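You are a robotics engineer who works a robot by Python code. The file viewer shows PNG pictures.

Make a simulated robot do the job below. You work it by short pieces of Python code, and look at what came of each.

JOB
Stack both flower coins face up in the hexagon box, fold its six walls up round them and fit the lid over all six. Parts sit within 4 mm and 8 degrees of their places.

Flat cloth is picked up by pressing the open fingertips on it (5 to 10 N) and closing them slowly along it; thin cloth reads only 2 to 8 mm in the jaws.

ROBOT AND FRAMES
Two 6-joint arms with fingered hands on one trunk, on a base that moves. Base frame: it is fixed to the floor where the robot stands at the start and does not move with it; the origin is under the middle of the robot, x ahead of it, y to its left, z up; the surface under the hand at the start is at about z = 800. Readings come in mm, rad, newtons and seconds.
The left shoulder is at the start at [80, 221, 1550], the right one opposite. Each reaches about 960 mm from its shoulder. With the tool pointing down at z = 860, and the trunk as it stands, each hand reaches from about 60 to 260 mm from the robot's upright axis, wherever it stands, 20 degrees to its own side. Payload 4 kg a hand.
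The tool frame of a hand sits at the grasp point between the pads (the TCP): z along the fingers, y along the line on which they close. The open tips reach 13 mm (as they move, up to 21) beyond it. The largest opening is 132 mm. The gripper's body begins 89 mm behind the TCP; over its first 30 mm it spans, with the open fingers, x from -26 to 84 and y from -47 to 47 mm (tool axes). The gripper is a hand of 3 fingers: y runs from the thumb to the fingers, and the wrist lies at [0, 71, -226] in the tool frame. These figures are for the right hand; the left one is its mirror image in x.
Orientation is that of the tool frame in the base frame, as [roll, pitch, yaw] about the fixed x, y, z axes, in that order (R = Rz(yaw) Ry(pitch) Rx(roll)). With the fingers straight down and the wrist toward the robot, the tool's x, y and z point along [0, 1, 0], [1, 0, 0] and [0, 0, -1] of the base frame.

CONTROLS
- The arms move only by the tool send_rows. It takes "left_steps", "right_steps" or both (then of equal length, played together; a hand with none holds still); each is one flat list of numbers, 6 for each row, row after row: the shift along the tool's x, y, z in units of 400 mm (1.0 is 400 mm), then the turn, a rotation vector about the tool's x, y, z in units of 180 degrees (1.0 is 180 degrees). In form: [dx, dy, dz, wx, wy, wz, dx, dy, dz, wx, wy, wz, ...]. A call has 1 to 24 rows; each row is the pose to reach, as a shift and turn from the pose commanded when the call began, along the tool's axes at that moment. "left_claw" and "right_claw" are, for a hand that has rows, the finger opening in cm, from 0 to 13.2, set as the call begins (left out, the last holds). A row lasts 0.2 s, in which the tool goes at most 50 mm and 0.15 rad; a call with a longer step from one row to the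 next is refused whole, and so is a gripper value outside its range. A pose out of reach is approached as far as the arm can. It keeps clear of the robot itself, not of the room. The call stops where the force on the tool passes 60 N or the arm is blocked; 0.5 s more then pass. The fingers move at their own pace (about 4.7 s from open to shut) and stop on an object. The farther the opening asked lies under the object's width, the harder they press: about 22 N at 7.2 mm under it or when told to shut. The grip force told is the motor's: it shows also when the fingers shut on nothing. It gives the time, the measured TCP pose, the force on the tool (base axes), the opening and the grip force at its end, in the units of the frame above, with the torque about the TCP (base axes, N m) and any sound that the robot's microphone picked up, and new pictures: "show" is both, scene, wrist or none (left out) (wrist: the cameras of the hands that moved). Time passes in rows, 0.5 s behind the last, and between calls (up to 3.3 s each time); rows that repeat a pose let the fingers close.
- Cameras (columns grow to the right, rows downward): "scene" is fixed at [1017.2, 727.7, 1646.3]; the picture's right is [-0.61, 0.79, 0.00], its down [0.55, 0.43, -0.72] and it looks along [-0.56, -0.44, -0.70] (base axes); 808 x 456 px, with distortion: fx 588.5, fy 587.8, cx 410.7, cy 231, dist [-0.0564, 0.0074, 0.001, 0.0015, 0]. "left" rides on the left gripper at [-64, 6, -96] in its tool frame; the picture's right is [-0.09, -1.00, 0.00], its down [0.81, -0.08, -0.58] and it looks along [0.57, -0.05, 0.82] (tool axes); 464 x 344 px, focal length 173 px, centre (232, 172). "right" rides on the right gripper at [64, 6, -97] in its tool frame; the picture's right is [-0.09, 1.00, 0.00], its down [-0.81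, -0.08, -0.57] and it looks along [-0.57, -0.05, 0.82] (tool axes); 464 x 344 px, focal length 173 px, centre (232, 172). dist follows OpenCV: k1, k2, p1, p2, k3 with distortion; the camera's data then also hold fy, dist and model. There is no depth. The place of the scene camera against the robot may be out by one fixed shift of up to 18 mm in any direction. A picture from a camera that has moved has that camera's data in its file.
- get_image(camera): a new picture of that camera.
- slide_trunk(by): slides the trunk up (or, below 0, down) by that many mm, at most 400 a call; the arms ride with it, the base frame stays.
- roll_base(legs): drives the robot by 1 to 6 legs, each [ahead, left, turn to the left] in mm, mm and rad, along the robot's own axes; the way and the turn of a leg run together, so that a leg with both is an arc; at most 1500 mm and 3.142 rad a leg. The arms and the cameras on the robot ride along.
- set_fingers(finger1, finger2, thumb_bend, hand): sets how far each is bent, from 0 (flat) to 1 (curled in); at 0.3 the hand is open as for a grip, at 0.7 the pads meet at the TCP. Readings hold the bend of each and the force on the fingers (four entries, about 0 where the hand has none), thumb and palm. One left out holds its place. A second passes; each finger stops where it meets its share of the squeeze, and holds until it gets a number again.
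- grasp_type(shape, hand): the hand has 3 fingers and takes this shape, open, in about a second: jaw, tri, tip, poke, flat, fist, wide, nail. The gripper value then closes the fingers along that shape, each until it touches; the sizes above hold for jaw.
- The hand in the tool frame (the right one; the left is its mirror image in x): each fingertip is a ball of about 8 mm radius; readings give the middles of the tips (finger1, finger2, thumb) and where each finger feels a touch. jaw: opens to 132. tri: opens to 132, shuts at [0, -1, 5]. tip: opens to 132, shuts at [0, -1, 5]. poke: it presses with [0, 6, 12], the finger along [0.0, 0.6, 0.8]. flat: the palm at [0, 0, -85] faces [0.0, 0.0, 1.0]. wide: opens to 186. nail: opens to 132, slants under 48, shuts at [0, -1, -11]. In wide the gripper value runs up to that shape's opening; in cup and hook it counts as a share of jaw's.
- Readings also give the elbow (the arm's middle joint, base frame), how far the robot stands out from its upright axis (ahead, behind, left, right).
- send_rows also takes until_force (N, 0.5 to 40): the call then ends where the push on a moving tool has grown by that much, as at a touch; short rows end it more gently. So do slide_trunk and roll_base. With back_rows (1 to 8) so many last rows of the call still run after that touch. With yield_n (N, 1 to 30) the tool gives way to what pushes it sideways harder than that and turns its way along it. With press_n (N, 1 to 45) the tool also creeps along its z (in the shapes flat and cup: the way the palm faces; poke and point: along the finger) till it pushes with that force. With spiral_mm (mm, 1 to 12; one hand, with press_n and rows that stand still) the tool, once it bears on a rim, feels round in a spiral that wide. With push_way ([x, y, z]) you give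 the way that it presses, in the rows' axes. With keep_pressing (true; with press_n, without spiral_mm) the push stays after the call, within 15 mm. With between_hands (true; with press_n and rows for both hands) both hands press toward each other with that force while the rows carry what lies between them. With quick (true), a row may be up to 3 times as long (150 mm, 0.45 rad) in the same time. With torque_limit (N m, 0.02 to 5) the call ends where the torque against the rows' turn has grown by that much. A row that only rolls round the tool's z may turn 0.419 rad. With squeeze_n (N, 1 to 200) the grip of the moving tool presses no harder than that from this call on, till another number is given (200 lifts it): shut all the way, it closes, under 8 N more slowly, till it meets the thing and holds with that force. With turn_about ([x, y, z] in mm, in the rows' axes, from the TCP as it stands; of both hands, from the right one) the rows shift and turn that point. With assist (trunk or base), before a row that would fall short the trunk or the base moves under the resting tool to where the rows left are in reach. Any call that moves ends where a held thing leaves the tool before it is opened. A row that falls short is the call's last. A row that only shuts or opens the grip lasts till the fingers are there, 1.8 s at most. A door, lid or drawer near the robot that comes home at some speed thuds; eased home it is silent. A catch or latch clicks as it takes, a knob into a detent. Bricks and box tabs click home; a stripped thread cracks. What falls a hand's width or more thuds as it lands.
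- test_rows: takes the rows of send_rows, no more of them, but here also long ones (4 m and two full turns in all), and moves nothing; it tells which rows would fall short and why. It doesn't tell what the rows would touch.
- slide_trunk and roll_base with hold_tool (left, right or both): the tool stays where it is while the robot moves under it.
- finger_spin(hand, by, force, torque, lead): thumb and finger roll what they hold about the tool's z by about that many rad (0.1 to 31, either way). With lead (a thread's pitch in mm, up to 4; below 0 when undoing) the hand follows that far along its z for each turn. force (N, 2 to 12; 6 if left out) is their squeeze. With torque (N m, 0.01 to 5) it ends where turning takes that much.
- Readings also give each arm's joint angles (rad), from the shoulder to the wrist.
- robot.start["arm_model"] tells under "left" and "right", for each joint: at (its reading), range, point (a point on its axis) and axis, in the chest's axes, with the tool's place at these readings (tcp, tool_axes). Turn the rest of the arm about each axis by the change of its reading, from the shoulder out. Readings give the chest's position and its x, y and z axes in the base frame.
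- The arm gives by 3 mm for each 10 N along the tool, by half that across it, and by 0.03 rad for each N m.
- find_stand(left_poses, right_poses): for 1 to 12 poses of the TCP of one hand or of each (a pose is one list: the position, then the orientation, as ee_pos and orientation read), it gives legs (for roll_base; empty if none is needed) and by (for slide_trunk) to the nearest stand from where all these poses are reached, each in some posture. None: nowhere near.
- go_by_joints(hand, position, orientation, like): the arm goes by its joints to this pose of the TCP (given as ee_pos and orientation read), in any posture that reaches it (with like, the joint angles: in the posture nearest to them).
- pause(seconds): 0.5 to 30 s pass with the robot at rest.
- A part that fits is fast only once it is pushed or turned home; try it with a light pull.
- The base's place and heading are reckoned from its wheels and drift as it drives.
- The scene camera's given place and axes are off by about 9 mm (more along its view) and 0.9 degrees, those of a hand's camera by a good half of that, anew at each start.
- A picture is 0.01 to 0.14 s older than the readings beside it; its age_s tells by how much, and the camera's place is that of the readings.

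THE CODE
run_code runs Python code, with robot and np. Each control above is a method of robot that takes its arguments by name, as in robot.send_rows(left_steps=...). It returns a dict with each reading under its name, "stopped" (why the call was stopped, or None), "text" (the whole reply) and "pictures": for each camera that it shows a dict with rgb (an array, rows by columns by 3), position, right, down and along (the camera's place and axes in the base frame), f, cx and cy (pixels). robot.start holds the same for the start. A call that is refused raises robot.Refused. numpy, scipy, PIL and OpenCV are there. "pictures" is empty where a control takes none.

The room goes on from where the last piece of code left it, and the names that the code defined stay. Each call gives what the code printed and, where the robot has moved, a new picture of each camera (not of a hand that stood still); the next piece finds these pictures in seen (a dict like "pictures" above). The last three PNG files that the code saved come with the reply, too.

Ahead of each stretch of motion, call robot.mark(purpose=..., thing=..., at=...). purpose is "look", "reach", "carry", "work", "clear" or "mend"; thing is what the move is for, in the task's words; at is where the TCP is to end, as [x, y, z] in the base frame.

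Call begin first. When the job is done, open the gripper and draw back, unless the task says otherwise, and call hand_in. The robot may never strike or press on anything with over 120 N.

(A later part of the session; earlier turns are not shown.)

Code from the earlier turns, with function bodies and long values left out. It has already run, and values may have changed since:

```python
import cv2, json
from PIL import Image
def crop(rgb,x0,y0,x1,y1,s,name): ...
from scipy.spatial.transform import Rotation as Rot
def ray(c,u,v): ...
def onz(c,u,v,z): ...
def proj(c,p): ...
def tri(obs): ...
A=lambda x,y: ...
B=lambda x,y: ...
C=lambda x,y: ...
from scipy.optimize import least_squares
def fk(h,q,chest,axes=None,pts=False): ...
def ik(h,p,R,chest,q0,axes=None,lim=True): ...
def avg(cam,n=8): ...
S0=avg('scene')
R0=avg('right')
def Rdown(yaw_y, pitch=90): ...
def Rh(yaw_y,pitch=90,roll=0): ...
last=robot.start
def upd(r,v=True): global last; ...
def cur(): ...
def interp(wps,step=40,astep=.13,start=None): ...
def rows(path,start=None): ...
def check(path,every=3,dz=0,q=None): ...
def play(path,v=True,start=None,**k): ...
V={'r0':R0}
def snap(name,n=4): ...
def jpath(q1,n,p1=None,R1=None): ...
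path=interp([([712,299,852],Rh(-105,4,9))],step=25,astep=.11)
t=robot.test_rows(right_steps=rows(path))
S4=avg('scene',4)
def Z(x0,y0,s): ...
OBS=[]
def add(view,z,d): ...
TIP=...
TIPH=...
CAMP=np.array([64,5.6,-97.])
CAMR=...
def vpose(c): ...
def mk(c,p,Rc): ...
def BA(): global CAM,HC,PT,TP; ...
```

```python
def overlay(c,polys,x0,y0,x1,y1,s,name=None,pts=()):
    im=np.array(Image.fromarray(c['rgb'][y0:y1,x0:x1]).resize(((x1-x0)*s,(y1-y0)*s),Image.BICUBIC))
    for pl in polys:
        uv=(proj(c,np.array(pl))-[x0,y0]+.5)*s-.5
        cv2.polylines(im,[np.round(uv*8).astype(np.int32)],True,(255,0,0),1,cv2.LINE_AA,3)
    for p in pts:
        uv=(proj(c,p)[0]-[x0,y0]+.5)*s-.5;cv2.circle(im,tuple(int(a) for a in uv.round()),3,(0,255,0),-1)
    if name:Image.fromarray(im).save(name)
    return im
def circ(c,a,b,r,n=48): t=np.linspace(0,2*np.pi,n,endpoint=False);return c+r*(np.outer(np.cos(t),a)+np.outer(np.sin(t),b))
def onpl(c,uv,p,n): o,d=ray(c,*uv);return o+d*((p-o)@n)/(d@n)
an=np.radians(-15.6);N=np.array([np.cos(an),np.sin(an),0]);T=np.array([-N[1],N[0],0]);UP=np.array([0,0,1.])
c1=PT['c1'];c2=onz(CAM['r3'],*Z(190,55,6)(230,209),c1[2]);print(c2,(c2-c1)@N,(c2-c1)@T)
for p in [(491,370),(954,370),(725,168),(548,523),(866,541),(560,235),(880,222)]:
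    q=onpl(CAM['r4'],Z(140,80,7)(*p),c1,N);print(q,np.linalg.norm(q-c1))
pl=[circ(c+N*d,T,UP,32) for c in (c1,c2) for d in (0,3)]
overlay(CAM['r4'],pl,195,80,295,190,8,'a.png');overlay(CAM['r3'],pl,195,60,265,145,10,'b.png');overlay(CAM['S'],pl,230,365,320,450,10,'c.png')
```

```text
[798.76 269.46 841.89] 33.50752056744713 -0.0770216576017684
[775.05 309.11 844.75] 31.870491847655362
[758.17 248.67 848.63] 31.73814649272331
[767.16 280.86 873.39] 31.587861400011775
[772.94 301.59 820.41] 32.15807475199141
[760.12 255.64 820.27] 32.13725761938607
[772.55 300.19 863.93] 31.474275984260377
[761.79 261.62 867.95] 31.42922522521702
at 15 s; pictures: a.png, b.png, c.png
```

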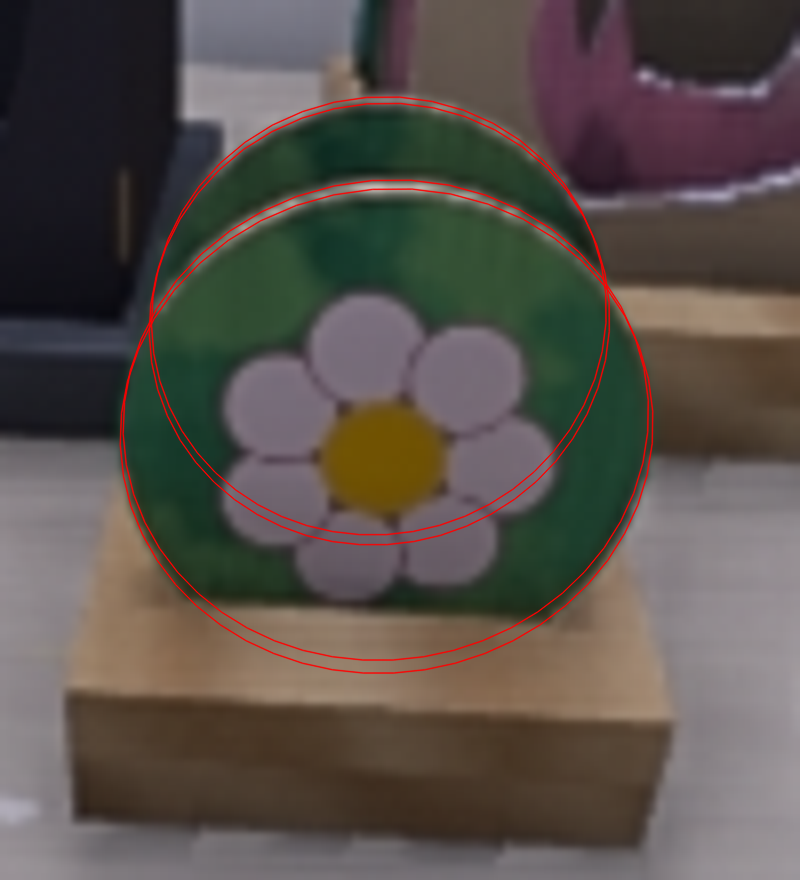

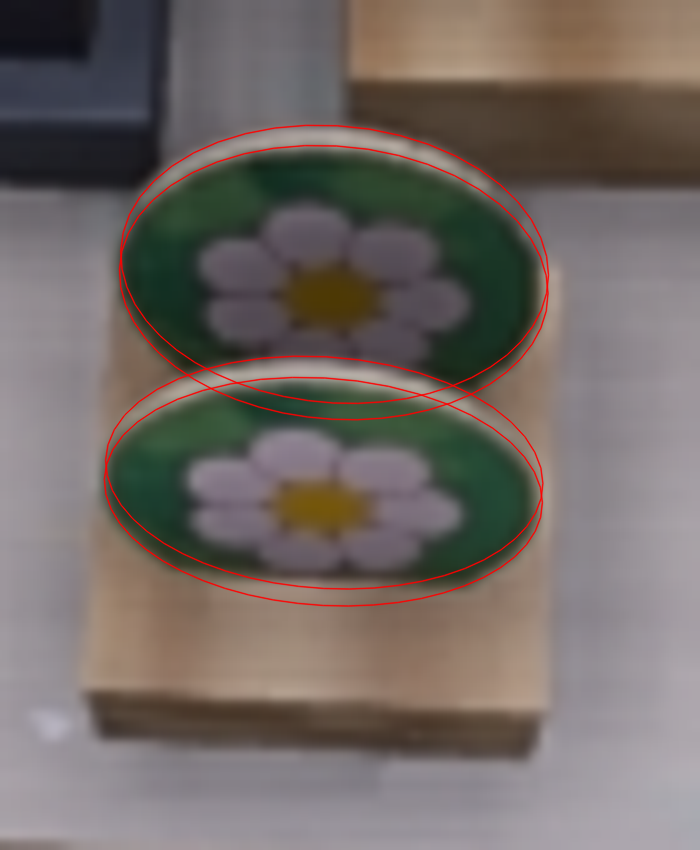

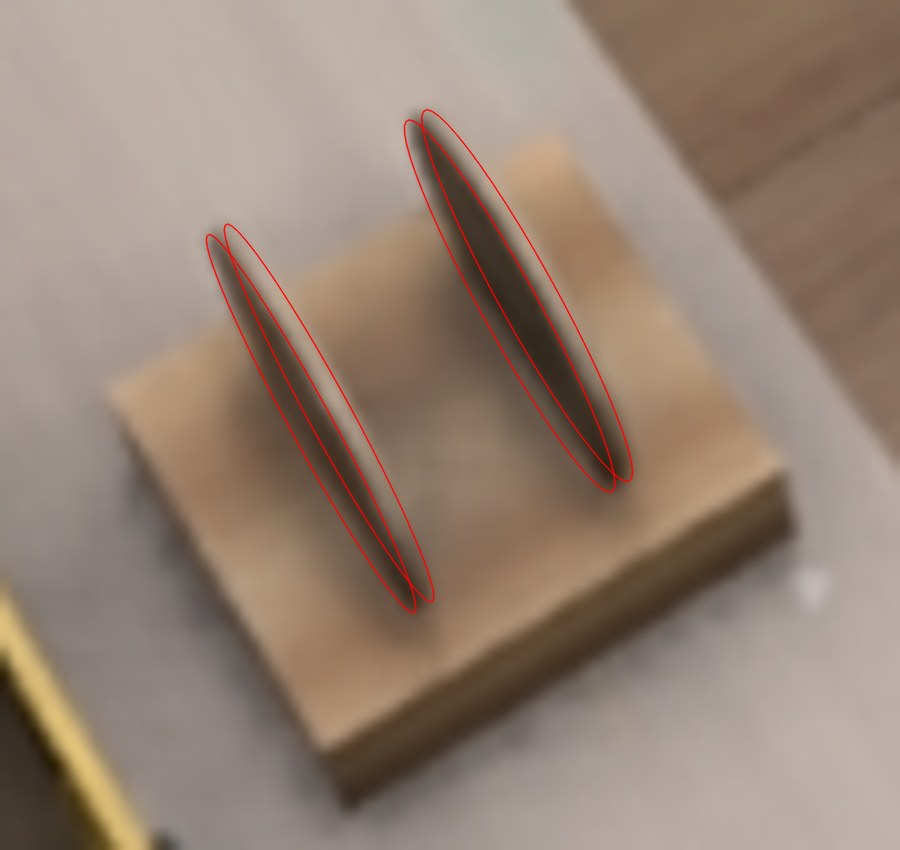

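```python
CMD=(TP['r4'][0].copy(),TP['r4'][1].copy())
def go(wps,step=40,astep=.13,test=True,v=True,hold=0,**k):
    global CMD
    path=interp(wps,step,astep,CMD);path+=[path[-1]]*hold
    if test:
        t=robot.test_rows(right_steps=rows(path,CMD))
        if not t['text'].startswith('every row'): print(t['text']);check(path,2);raise RuntimeError('out of reach')
    r=play(path,v,CMD,**k)
    CMD=path[-1] if r['stopped'] is None else cur()
    print('  read-cmd',cur()[0]-CMD[0],np.degrees(Rot.from_matrix(cur()[1]@CMD[1].T).as_rotvec()))
    return r
def cal(c):
    p,R=vpose(c);return mk(c,p+R@HC[0],R@HC[1])
def scene():
    c=dict(CAM['S']);c['rgb']=avg('scene',3)['rgb'];return c
c1[2]=c2[2]=841.7
RG=Rh(-105.6,0,9)
G1=c1+1.5*N-RG@np.array([0,.6,5.2]);G2=c2+1.5*N-RG@np.array([0,.6,5.2])
robot.mark(purpose='reach',thing='first flower coin',at=G1.tolist())
go([(G1-N*20+UP*1,RG,16),(G1,RG,10)],right_claw=7.8)
c=cal(snap('r5'));print(vpose(V['r5'])[0]-CMD[0])
tips=[CMD[0]+CMD[1]@t for t in V['r5']['tips']]
overlay(c,pl,130,70,350,220,5,'a.png',tips);overlay(scene(),pl,220,340,350,456,8,'b.png',tips);
```

```text
t 16.7 stopped None
  ee_pos [764.0, 280.8, 840.7];  orientation [1.603, -1.416, 1.268];  ft_force [-0.8, -0.2, -0.5];  torque [0.01, 0.02, 0.0];  opening 77.5;  gripper_force 0.1;  bend [0.47, 0.47, 0.46];  finger forces [0.0, 0.0, 0.0, 0.1, 0.1, 0.0];  fingertips [[11.6, 46.8, 5.5], [-12.3, 46.4, 4.7], [0.1, -48.2, 4.2]];  joint angles [-0.988, 0.351, 0.0, 1.253, -1.33, -0.578, 2.806];  right joints allow a turn about the tool's z of [0.0, -2.443];  robot x, y, heading [164.9, 68.1, 0.002];  chest position [168.4, 72.3, 1220.9];
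  read-cmd [ 0.89  0.69 -0.91] [0.21 0.24 0.07]
[ 0.54  0.49 -0.53]
at 17 s; pictures: scene, right, a.png, b.png
```

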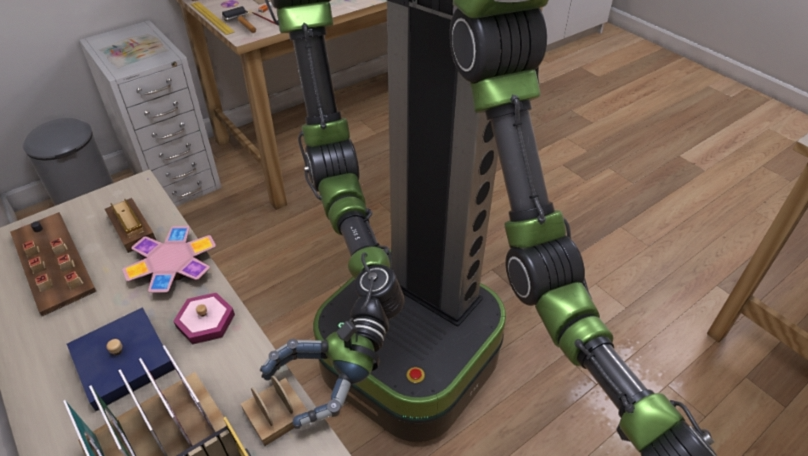

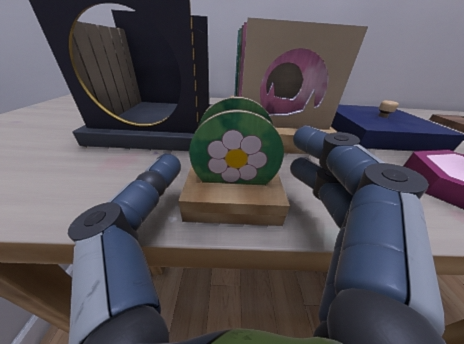

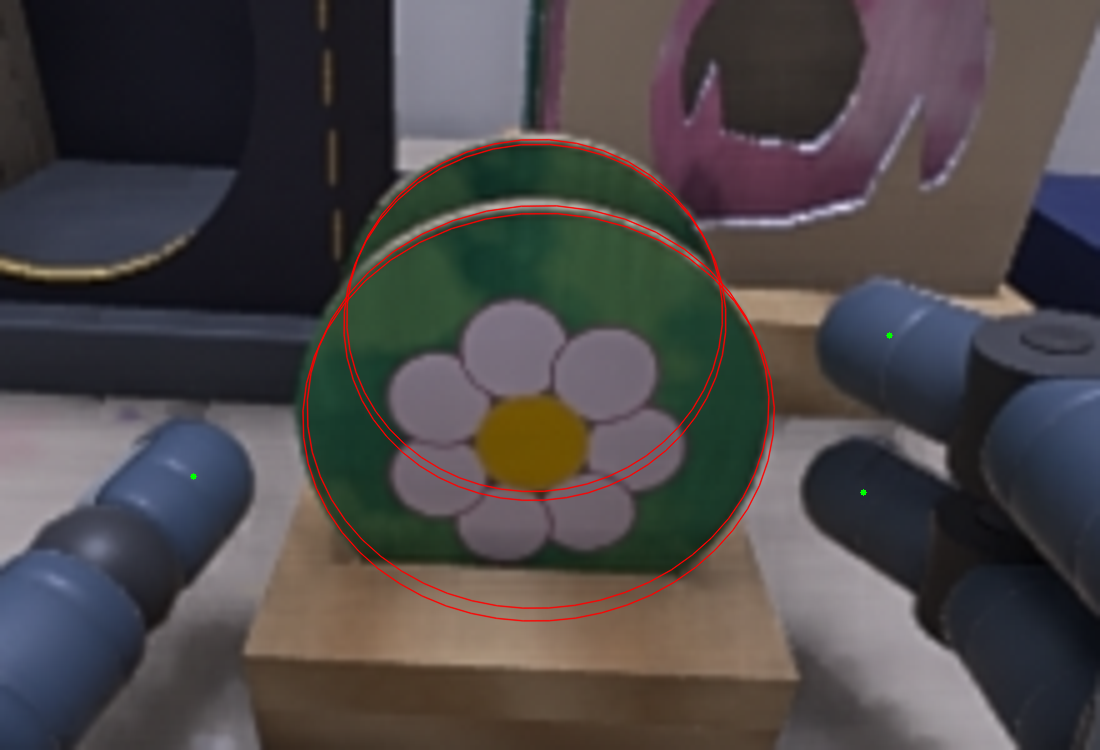

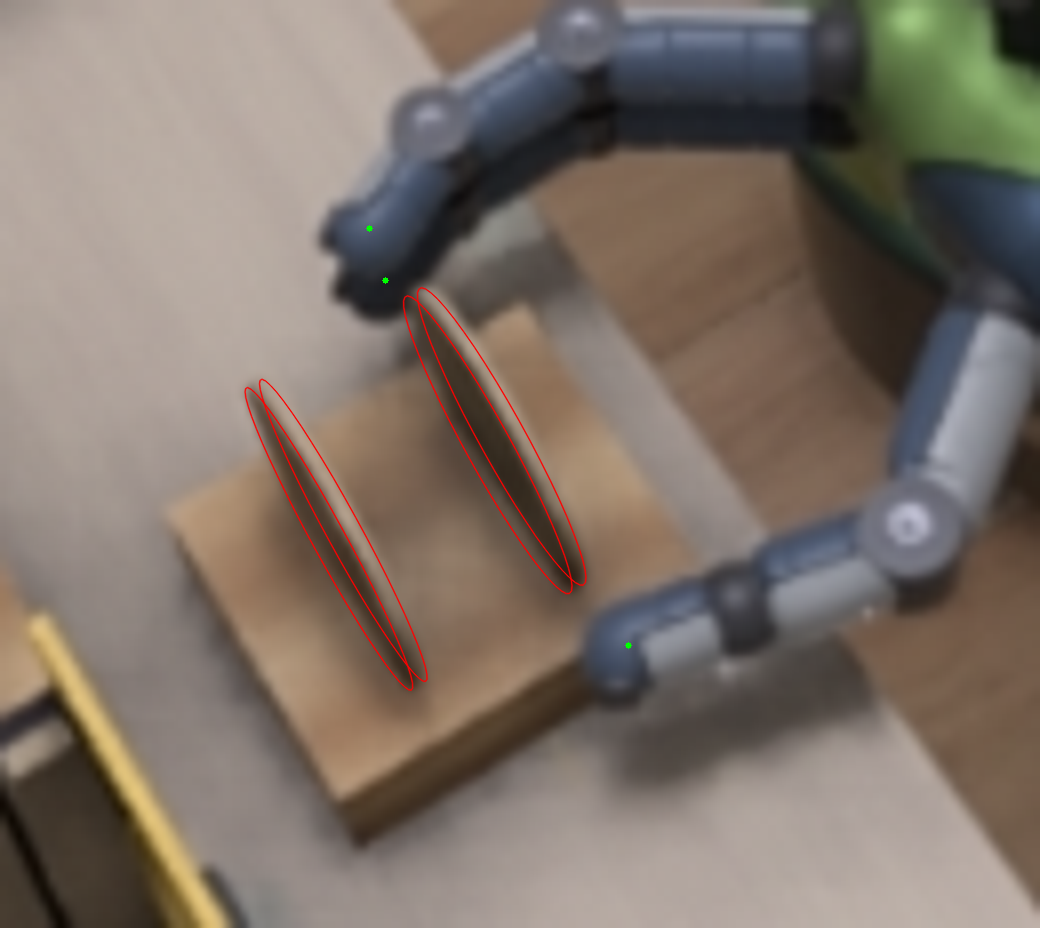

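```python
go([(G1+UP*.8+T*.4,RG)],right_claw=5.0,squeeze_n=6,test=False,hold=1)
c=cal(snap('r6'))
tips=[CMD[0]+CMD[1]@t for t in V['r6']['tips']]
overlay(c,pl,130,70,350,220,5,'a.png',tips);overlay(scene(),pl,220,340,350,456,8,'b.png',tips);
```

```text
t 18.0 stopped None
  ee_pos [764.0, 280.6, 840.7];  orientation [1.603, -1.416, 1.268];  ft_force [0.0, -0.2, 0.3];  torque [-0.01, 0.01, 0.0];  opening 57.2;  gripper_force 5.6;  bend [0.52, 0.53, 0.53];  finger forces [3.7, 2.7, 0.0, 0.1, 6.3, 0.1];  fingertips [[12.2, 37.7, 5.4], [-12.1, 35.1, 4.8], [0.6, -36.5, 3.7]];  touch [[9.6, 31.8, 5.1], [-9.2, 30.0, 5.5], [0.9, -31.4, 4.3]];  joint angles [-0.988, 0.351, 0.0, 1.253, -1.33, -0.578, 2.806];  right joints allow a turn about the tool's z of [0.0, -2.443];  robot x, y, heading [164.9, 68.1, 0.002];  chest position [168.4, 72.3, 1220.9];
  read-cmd [ 0.79  0.11 -1.71] [0.21 0.24 0.07]
at 18 s; pictures: scene, right, a.png, b.png
```

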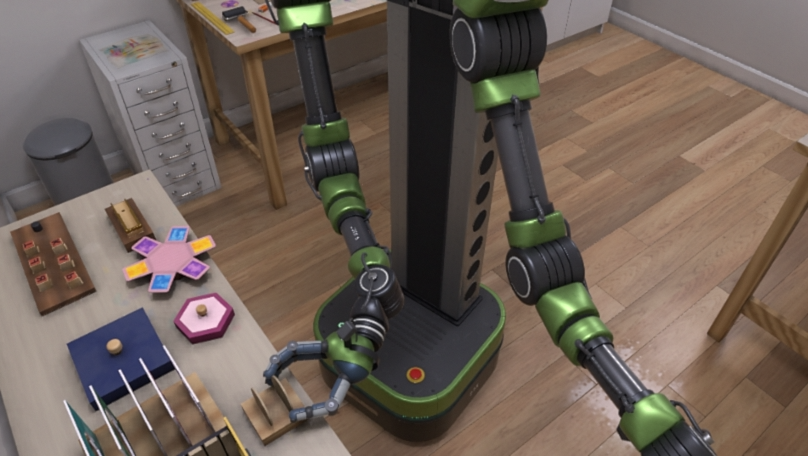

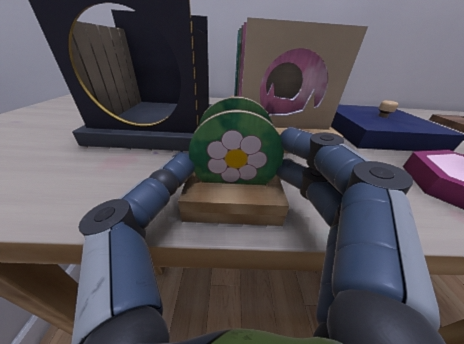

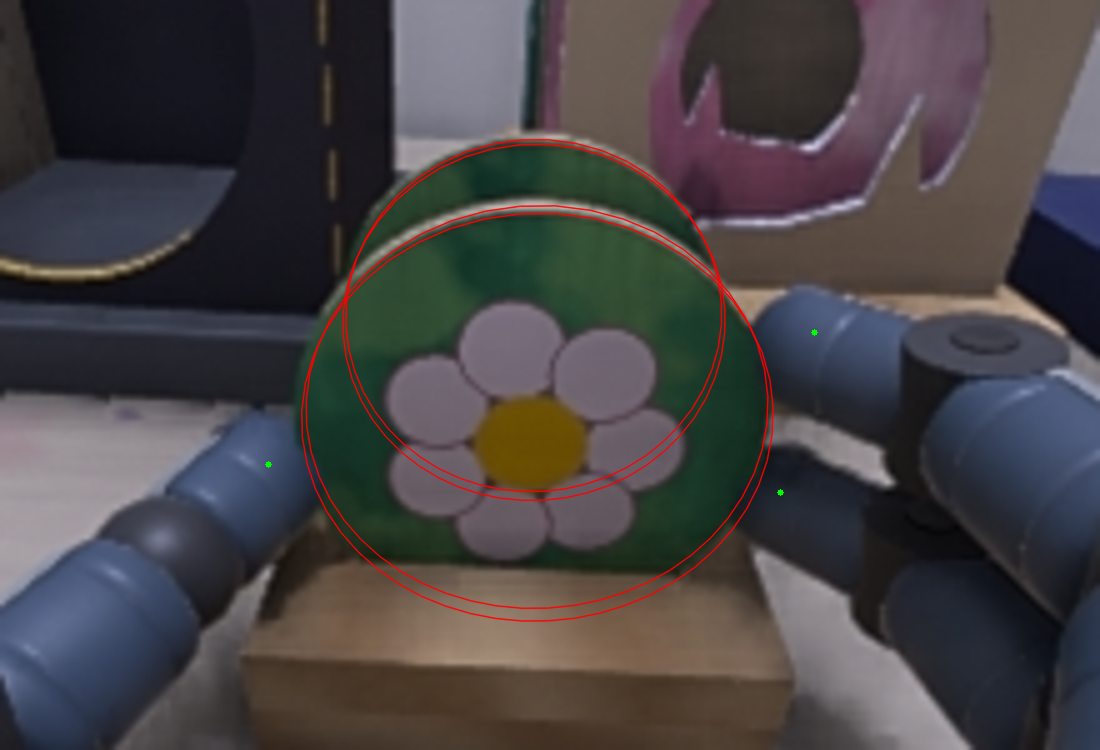

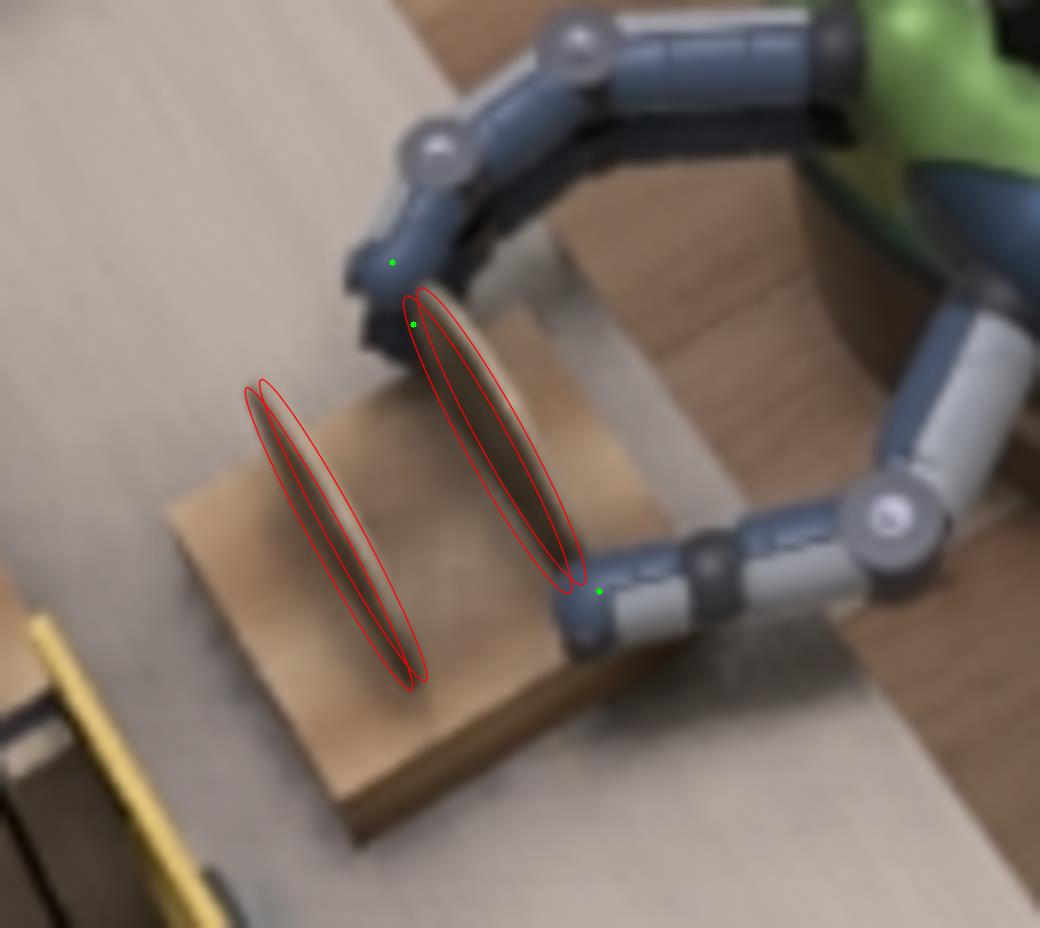

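```python
BC=np.array([689.5,-115.8,825.3]);RP=Rh(-110)
robot.mark(purpose='carry',thing='first flower coin',at=(BC+UP*14).tolist())
g=CMD[0]
go([(g+UP*21,RG,7),(g+UP*50-N*15-T*25,Rh(-106,10,8),22),([710,30,900],Rh(-109,68,2),32),(BC+UP*45,RP,30)])
c=cal(snap('r7'))
crop(c['rgb'],0,0,464,344,3,'a.png');crop(c['rgb'],100,30,380,240,5,'b.png')
```

```text
t 22.6 stopped None
  ee_pos [687.6, -118.6, 869.5];  orientation [-3.134, 0.001, -0.351];  ft_force [-0.5, 0.4, -0.4];  torque [0.0, 0.02, 0.04];  opening 57.0;  gripper_force 5.5;  bend [0.52, 0.53, 0.53];  finger forces [3.8, 2.5, 0.1, 0.1, 6.3, 0.0];  fingertips [[12.2, 37.7, 5.4], [-12.1, 35.1, 4.8], [0.6, -36.5, 3.7]];  touch [[10.0, 32.8, 4.7], [-8.8, 30.1, 4.7], [1.1, -31.0, 4.3]];  joint angles [0.082, 0.314, 0.0, 2.059, 0.766, -2.011, 2.304];  right joints allow a turn about the tool's z of [0.873, 0.0];  robot x, y, heading [164.9, 68.1, 0.002];  chest position [167.8, 70.1, 1220.0];
  read-cmd [-1.9 -2.8 -0.8] [ 0.43 -0.1  -0.11]
at 23 s; pictures: scene, right, a.png, b.png
```

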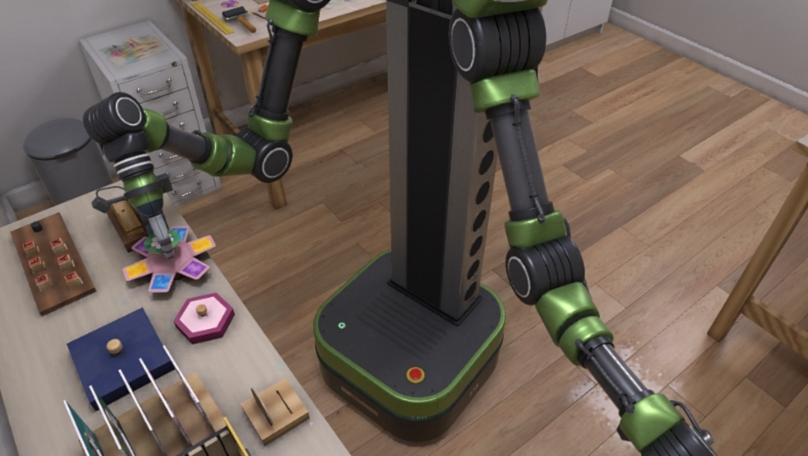

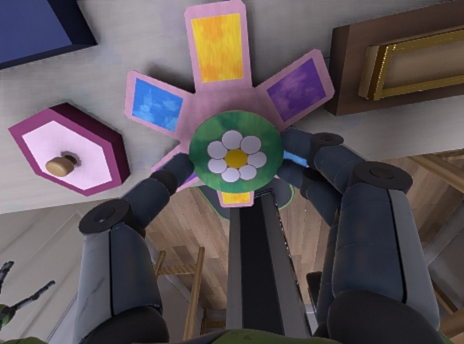

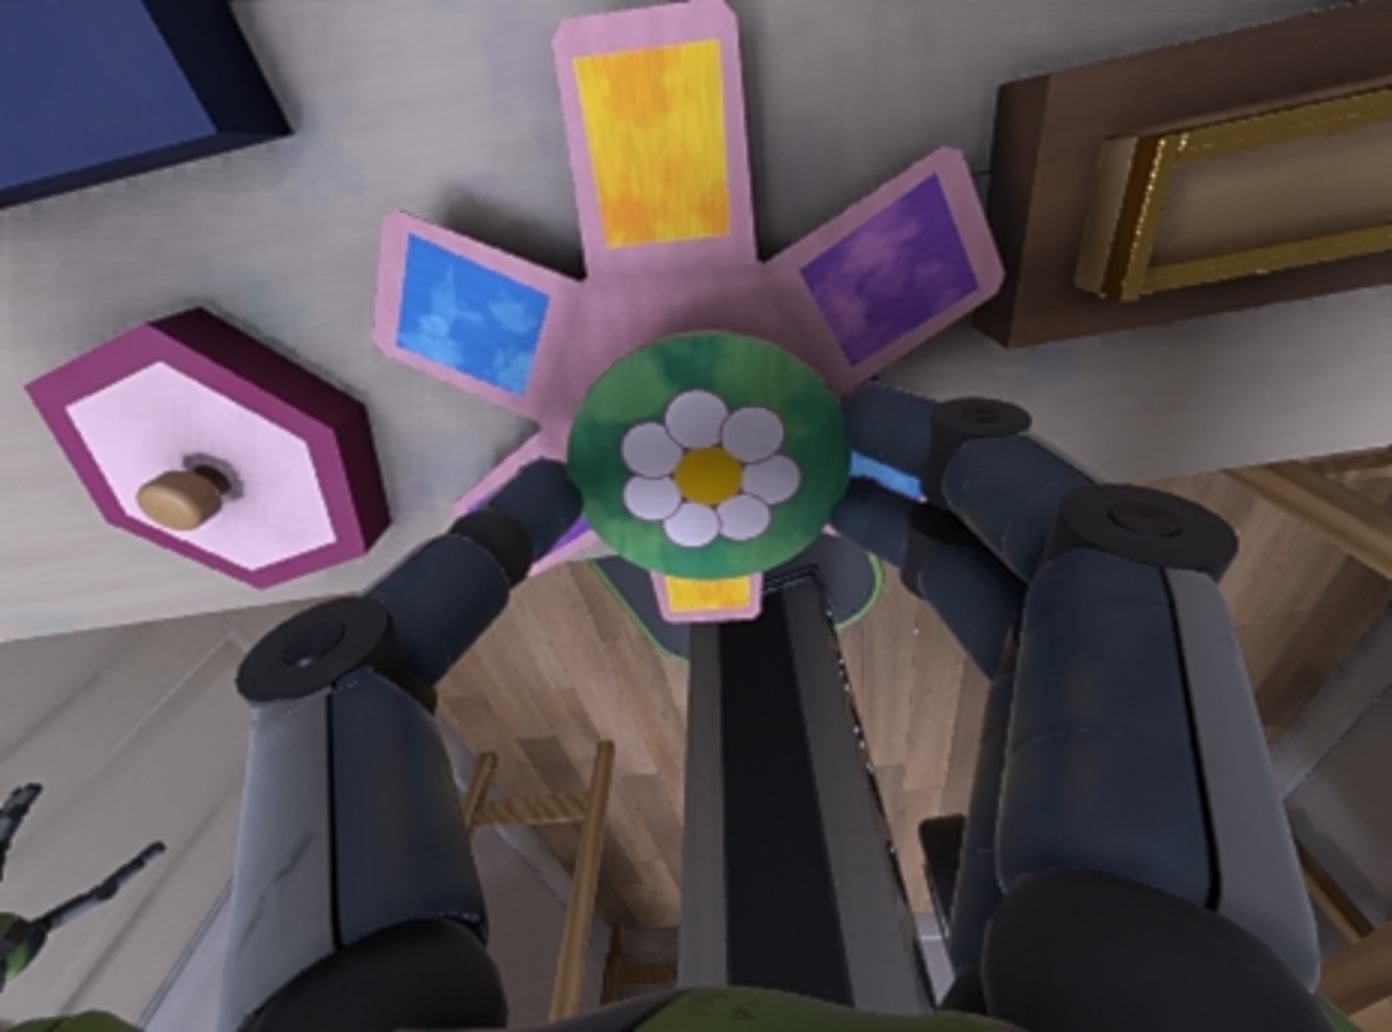

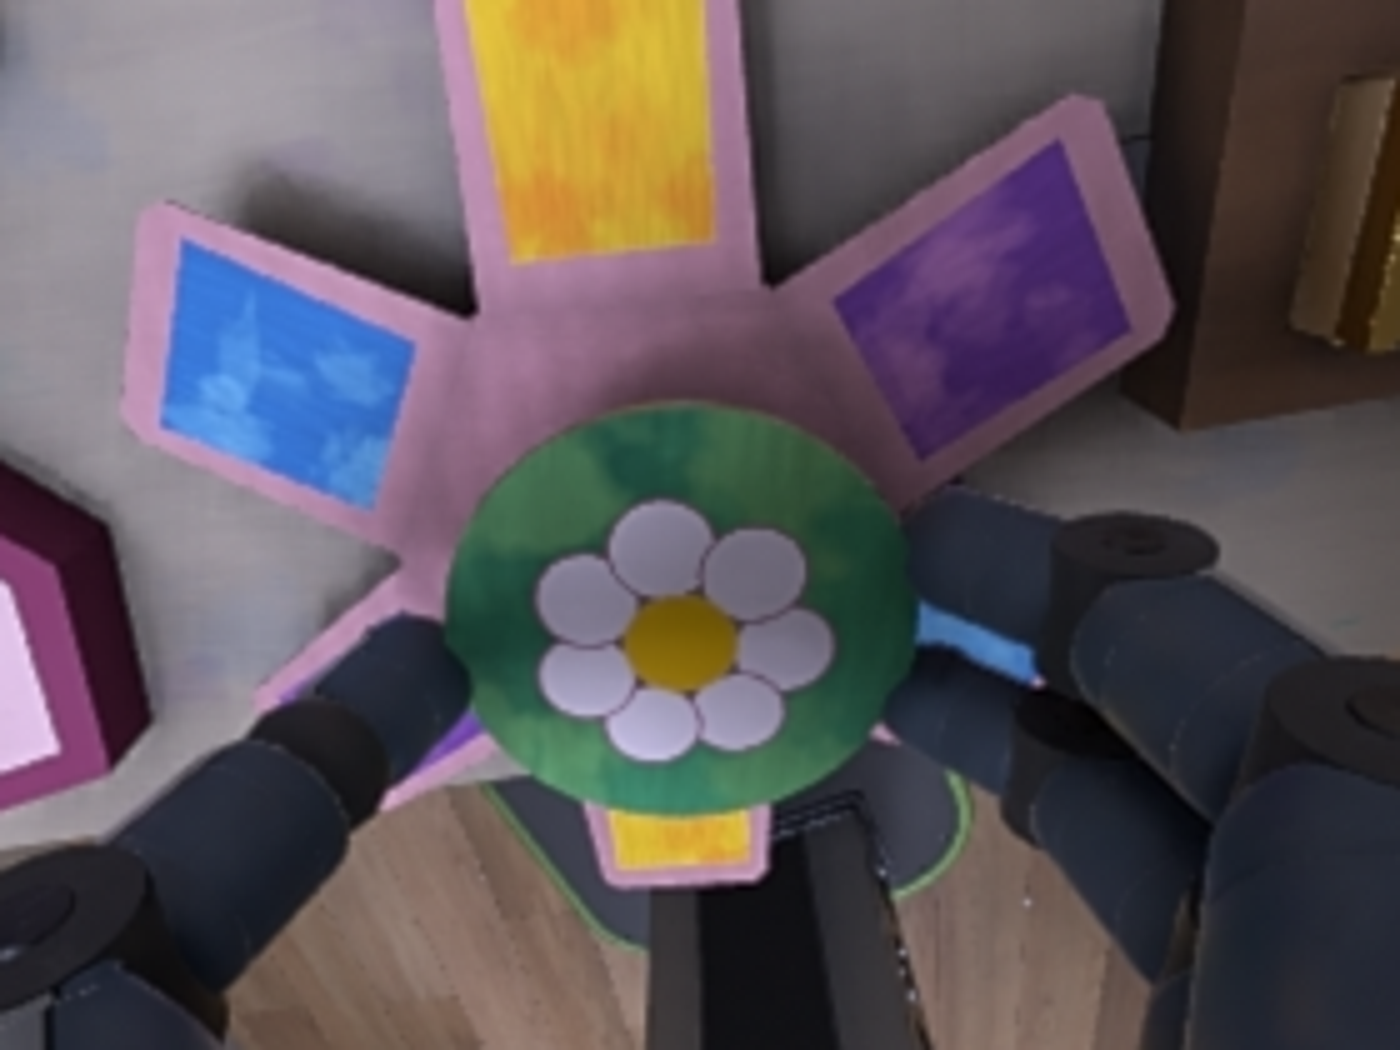

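```python
add('r7',Z(0,0,3),dict(Y2=(574,58),Y1=(720,40),Y3=(607,249),Y4=(729,235),B1=(410,233),B2=(550,295),B3=(525,398),B4=(397,346),Q2=(936,174),Q1=(979,286),Q3=(800,271),Q4=(853,367),l5=(162,362),l0=(302,442),l1=(337,542),l2=(252,569),l4=(66,407),bnrt=(216,134),k1=(1048,73),k2=(1009,348)))
add('r7',Z(100,30,5),dict(N1=(617,869),N2=(749,867)))
add('r1',Z(0,0,3),dict(N1=(232,171),N2=(250,249),k1=(574,432),k2=(463,436)))
add('r0',C,dict(k1=(562,388),k2=(398,357)))
add('S',A,dict(N1=(682,332),N2=(655,281)))
add('r5',Z(130,70,5),dict(c1=(532,442),rnlt=(245,654),rnrt=(797,681),ps=(126,412)))
BA()
for k,p in PT.items():print(k,p,end='; ')
def fitbox():
    spec=dict(Y1=(0,1,-1),Y2=(0,1,1),Y3=(0,0,1),Y4=(0,0,-1),B1=(1,1,-1),B2=(1,0,-1),B3=(1,0,1),B4=(1,1,1),P1=(2,1,-1),P2=(2,0,-1),P3=(2,0,1),P4=(2,1,1),N1=(3,1,-1),N2=(3,1,1),Q1=(5,1,-1),Q2=(5,1,1),Q3=(5,0,1),Q4=(5,0,-1))
    def f(x):
        r=[]
        for v,k,uv in OBS:
            if k in spec:
                w,o,s=spec[k];a=np.radians(x[2]+60*w);n=np.array([np.cos(a),np.sin(a),0]);t=np.array([-n[1],n[0],0])
                r.append(proj(CAM[v],np.array([x[0],x[1],x[3+o]])+n*x[5+o]+t*s*x[7])[0]-uv)
        return np.concatenate(r)
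    s=least_squares(f,[689.5,-115.8,-20,825,825,45,80,15]);print('\nbox',s.x,np.sqrt(np.mean(s.fun**2)));return s.x
bx=fitbox();BC=np.array([bx[0],bx[1],bx[3]]);BA0=bx[2]
def nt(w):
    a=np.radians(BA0+60*w);n=np.array([np.cos(a),np.sin(a),0]);return n,np.array([-n[1],n[0],0])
for w,ps in [(0,[(566,20),(553,42),(737,18),(585,277),(759,262)]),(1,[(385,216),(374,339),(400,210),(385,353),(540,424)]),(5,[(961,152),(1004,272),(945,146),(999,292)])]:
    n,t=nt(w)
    for p in ps:
        q=onz(CAM['r7'],*Z(0,0,3)(*p),BC[2])-BC;print(w,round(q@n,1),round(q@t,1),end=' | ')
n,t=nt(5);print('\nblock',[((PT[k]-BC)@n,(PT[k]-BC)@t) for k in('k1','k2')])
H=mk(R0,*HC)
def coin_in_hand(zf,pts,ctr):
    def f(x):
        n=Rot.from_rotvec([x[3],x[4],0]).apply([0,0,1]);c=x[:3]
        return np.r_[[np.linalg.norm(onpl(H,zf(*p),c,n)-c)-31.8 for p in pts],onpl(H,zf(*ctr),c,n)-c,x[3:]*5]
    s=least_squares(f,[0,0,3.5,0,0]);return s.x[:3],np.degrees(s.x[3:])
print(coin_in_hand(Z(100,30,5),[(446,620),(917,610),(685,403),(680,815),(520,458),(850,462),(520,762),(840,760)],(681,642)))
```

```text
hand [-0.82 -0.99 -2.33] [ 0.29 -0.24  0.47] sd [0.59 0.47 0.62] [0.11 0.17 0.12] scene [ -1.99 -13.45 -13.49] [-0.08  0.31 -0.33] rms 1.0384690301345556
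r0 [ 1.66 -1.65  0.05] [ 644.73 -216.6   985.89]
r1 [0.08 0.51 0.85] [ 808.65 -148.07  986.44]
r3 [-0.01  0.28 -0.33] [661.51 297.63 964.66]
r4 [-0.03 -0.23  0.42] [713.36 301.38 852.57]
r5 [ 0.1  -0.38 -0.49] [763.74 280.21 840.58]
r7 [ 0.53 -0.32 -0.52] [ 687.57 -118.97  868.67]
r0 [('k2', np.float64(0.8))] r1 [('Y2', np.float64(1.0)), ('k1', np.float64(5.7))] r3 [('B2', np.float64(0.8))] r4 [] r5 [] r7 [] S [('Y1', np.float64(1.1)), ('Y3', np.float64(1.1))] tips [array([-0.9 ,  0.29]), array([-0.32,  1.05]), array([-0.85, -0.02])] [array([-0.84, -0.34]), array([0.08, 1.13]), array([0.08, 0.43])]
B1 [760.8  -74.13 826.71]; B2 [734.07 -96.58 825.75]; B3 [714.54 -73.47 826.43]; B4 [741.79 -51.39 826.72]; N1 [618.97 -71.94 826.74]; N2 [607.94 -99.93 826.39]; P1 [690.56 -32.28 826.69]; P2 [696.81 -66.95 826.76]; P3 [666.97 -72.26 826.1 ]; P4 [661.27 -37.62 826.7 ]; Q1 [ 688.49 -196.25  825.06]; Q2 [ 717.83 -190.26  827.48]; Q3 [ 711.92 -156.33  826.21]; Q4 [ 682.34 -161.43  826.04]; Y1 [ 759.94 -156.07  825.26]; Y2 [ 770.17 -127.92  826.37]; Y3 [ 736.98 -115.64  828.31]; Y4 [ 726.78 -143.77  826.95]; bnlt [832.47  79.93 823.57]; bnrt [794.35 -49.39 826.64]; c1 [765.98 279.08 843.18]; hole [ 673.04 -293.15  835.8 ]; k1 [ 724.86 -217.43  820.48]; k2 [ 667.28 -201.95  822.42]; knl [890.26 429.85 819.59]; knlb [890.35 430.2  803.74]; l0 [731.83   2.46 820.76]; l1 [697.21  25.77 820.14]; l2 [701.8   65.52 820.29]; l3 [739.1   85.21 821.73]; l4 [771.94  59.8  820.08]; l5 [768.01  18.72 820.2 ]; ps [861.92 345.86 801.01]; rnlb [755.66 319.58 801.14]; rnlt [755.4  319.8  821.71]; rnrb [735.9  249.58 801.09]; rnrt [735.68 250.12 821.64]; wnrt [819.18 130.61 825.85]; ws [760.44 327.07 799.61]; 
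box [ 689.47 -114.07  -20.24  826.44  826.61   45.27   80.43   14.91] 0.3905933621899171
0 86.3 15.3 | 0 83.4 18.7 | 0 83.2 -18.7 | 0 39.4 22.0 | 0 38.7 -21.7 | 1 86.3 -16.2 | 1 86.3 15.6 | 1 83.1 -19.0 | 1 83.2 18.4 | 1 38.9 21.4 | 5 86.2 15.6 | 5 86.5 -14.6 | 5 83.8 18.7 | 5 84.0 -18.6 | 
block [(np.float64(107.86005162443615), np.float64(17.3628195879541)), (np.float64(82.84904999621267), np.float64(-36.760866936001584))]
(array([2.71, 0.63, 2.46]), array([0.22, 0.02]))
at 23 s; pictures: none, as the robot has not moved
```

```python
OBS=[o for o in OBS if not(o[0]=='r1' and o[1] in('k1','k2'))]
BA();bx=fitbox();BC=np.array([bx[0],bx[1],bx[3]]);BA0=bx[2];H=mk(R0,*HC)
n,t=nt(5);print('block',[((PT[k]-BC)@n,(PT[k]-BC)@t,PT[k][2]) for k in('k1','k2')],PT['c1'],PT['ws'])
ch,_=coin_in_hand(Z(100,30,5),[(446,620),(917,610),(685,403),(680,815),(520,458),(850,462),(520,762),(840,760)],(681,642));print(ch)
CMD=(TP['r7'][0].copy(),Rot.from_matrix([TP['r7'][1],CMD[1]]).mean().as_matrix())
PL=BC-RP@np.array([ch[0],ch[1],0]);print(PL,CMD[0])
robot.mark(purpose='carry',thing='first flower coin',at=(PL+UP*14).tolist())
go([(PL+UP*21,RP,5),(PL+UP*11,RP,1.5)],until_force=1.5)
c=cal(snap('r8'))
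def boxpl():
    o=[]
    for w in range(6):
        n,t=nt(w);o.append([BC+n*a+t*b for a,b in[(bx[5],bx[7]),(bx[6],bx[7]),(bx[6],-bx[7]),(bx[5],-bx[7])]])
    return o
overlay(c,boxpl()+[circ(BC+UP*(cur()[0][2]-ch[2]-BC[2]),N,T,31.8)],80,0,400,260,4,'a.png');
```

```text
hand [-1.09 -1.03 -2.38] [ 0.27 -0.15  0.48] sd [0.59 0.47 0.62] [0.11 0.17 0.12] scene [ -2.04 -13.78 -12.99] [-0.05  0.28 -0.35] rms 0.6445280063739602
r0 [ 1.57 -1.84  0.02] [ 644.64 -216.79  985.86]
r1 [0.1  0.43 0.78] [ 808.67 -148.15  986.37]
r3 [-0.08  0.31 -0.41] [661.44 297.66 964.59]
r4 [-0.02 -0.23  0.4 ] [713.37 301.39 852.55]
r5 [ 0.12 -0.38 -0.44] [763.76 280.21 840.64]
r7 [ 0.51 -0.28 -0.37] [ 687.54 -118.93  868.82]
r0 [] r1 [('Y2', np.float64(0.9))] r3 [] r4 [] r5 [] r7 [] S [('Y1', np.float64(1.1)), ('Y3', np.float64(1.1))] tips [array([-0.87,  0.26]), array([-0.29,  1.02]), array([-0.8 , -0.07])] [array([-0.79, -0.48]), array([0.14, 1.06]), array([0.02, 0.39])]

box [ 689.44 -114.03  -20.26  826.4   826.59   45.28   80.45   14.92] 0.38816636430986046
block [(np.float64(107.39528376773443), np.float64(17.313481409250556), np.float64(822.2528954811115)), (np.float64(82.77312404664292), np.float64(-36.783900686025426), np.float64(822.5962657914507))] [766.05 279.07 843.14] [760.56 327.05 799.58]
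[2.61 0.62 2.52]
[ 687.19 -112.55  826.4 ] [ 687.54 -118.93  868.82]
t 25.5 stopped stopped in row 12 (right hand): the force on the tool changed by as much as was asked; the commanded pose now lies on the row's line, as far along as the tool got
  ee_pos [687.6, -110.3, 840.3];  orientation [3.14, 0.005, -0.353];  ft_force [0.4, -0.4, 0.3];  torque [0.0, -0.01, -0.02];  opening 57.0;  gripper_force 5.8;  bend [0.52, 0.53, 0.53];  finger forces [3.9, 2.7, 0.0, 0.0, 6.4, 0.0];  fingertips [[12.2, 37.7, 5.4], [-12.1, 35.1, 4.8], [0.6, -36.5, 3.7]];  touch [[10.0, 32.0, 5.8], [-9.5, 29.8, 5.2], [0.6, -31.4, 4.3]];  joint angles [0.059, 0.272, 0.0, 2.025, 0.728, -1.953, 2.262];  right joints allow a turn about the tool's z of [0.873, 0.0];  robot x, y, heading [164.9, 68.1, 0.002];  chest position [167.9, 69.9, 1219.9];  stopped in row 12 (right hand) the force on the tool changed by as much as was asked; the commanded pose now lies on the row's line, as far along as the tool got;
  read-cmd [0. 0. 0.] [0. 0. 0.]
at 25 s; pictures: scene, right, a.png
```

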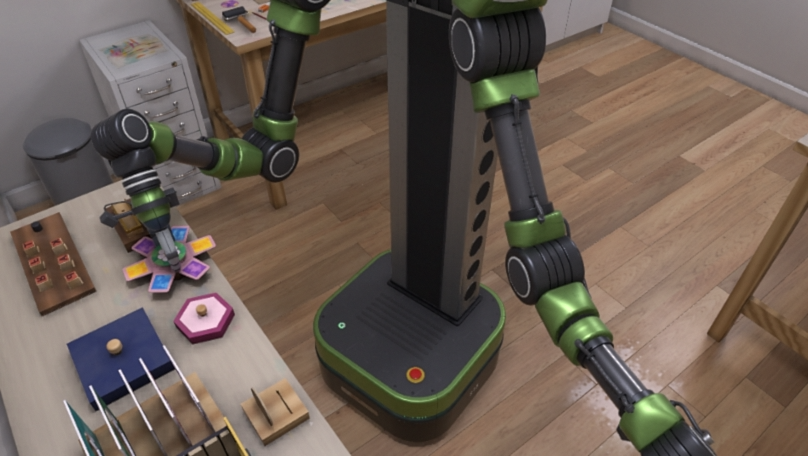

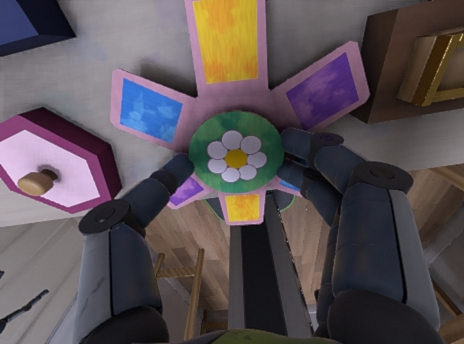

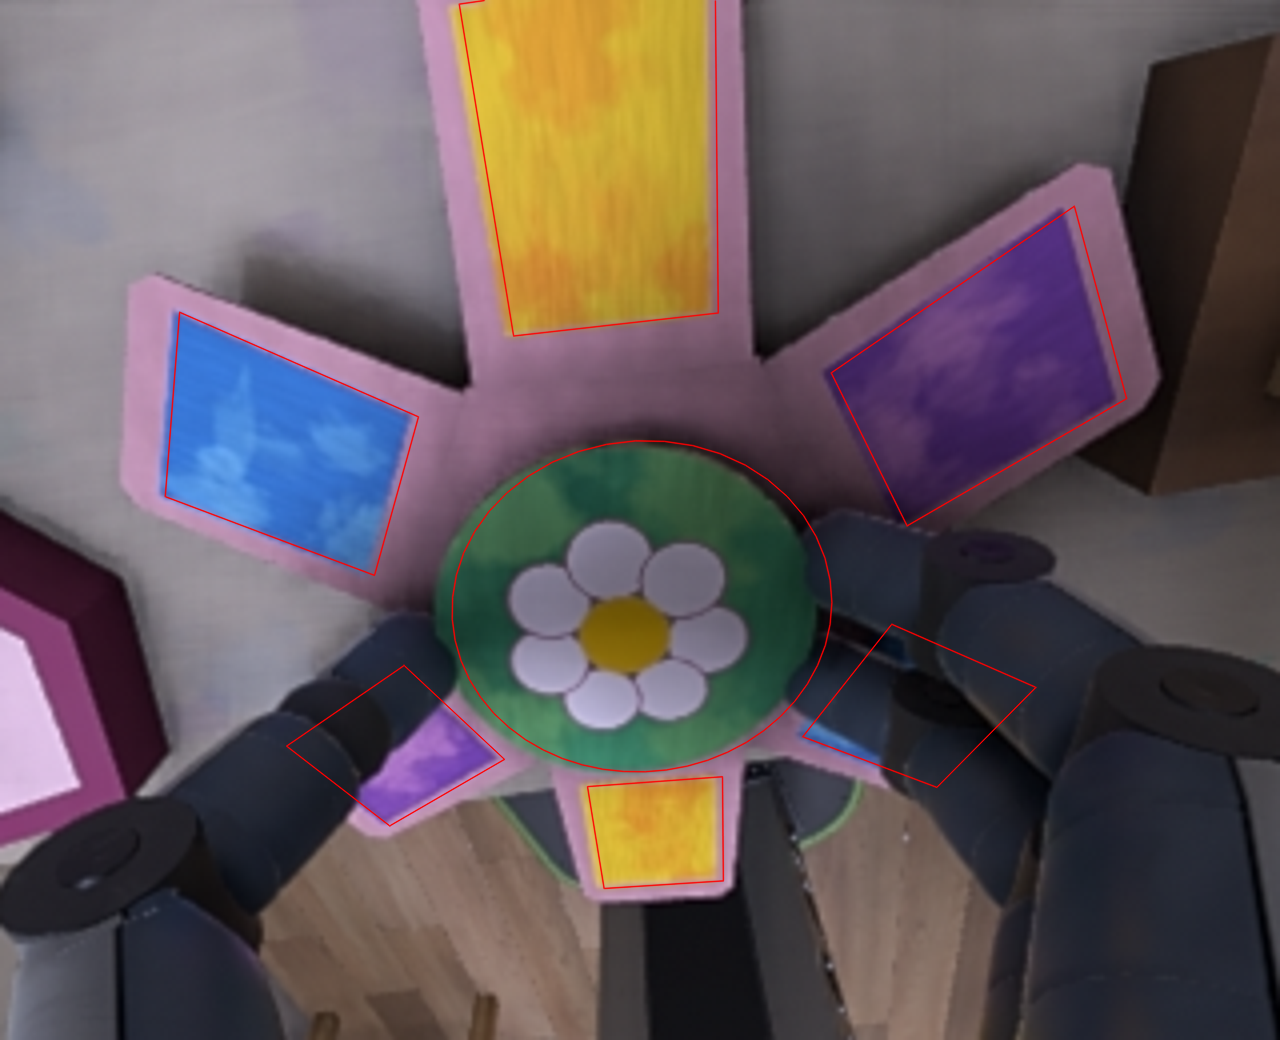

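```python
CMD=(vpose(V['r8'])[0],RP)
go([(CMD[0]+RP[:,1]*1.7,RP)],test=False,v=False)
robot.mark(purpose='clear',thing='first flower coin',at=CMD[0].tolist())
go([(CMD[0],RP)],test=False,right_claw=7.8)
c=cal(snap('r9'))
overlay(c,boxpl()+[circ(BC+UP*3,N,T,31.8)],80,0,400,260,4,'a.png');
```

```text
read-cmd [0.62 1.33 0.3 ] [ 0.01  0.3  -0.11]
t 27.3 stopped None
  ee_pos [687.6, -110.3, 840.7];  orientation [3.141, 0.006, -0.352];  ft_force [0.5, -0.1, 0.1];  mean force [0.21, 0.2, -0.28];  torque [0.02, 0.02, -0.03];  opening 76.7;  gripper_force 0.0;  bend [0.47, 0.47, 0.47];  finger forces [0.0, 0.1, 0.1, 0.1, 0.0, 0.0];  fingertips [[11.9, 47.4, 4.8], [-12.7, 45.7, 5.0], [-0.3, -47.6, 3.8]];  joint angles [0.063, 0.271, 0.0, 2.026, 0.73, -1.955, 2.26];  right joints allow a turn about the tool's z of [0.873, 0.0];  robot x, y, heading [164.9, 68.1, 0.002];  chest position [167.8, 70.0, 1220.0];
  read-cmd [0.12 1.23 0.7 ] [ 0.09  0.33 -0.17]
at 27 s; pictures: scene, right, a.png
```

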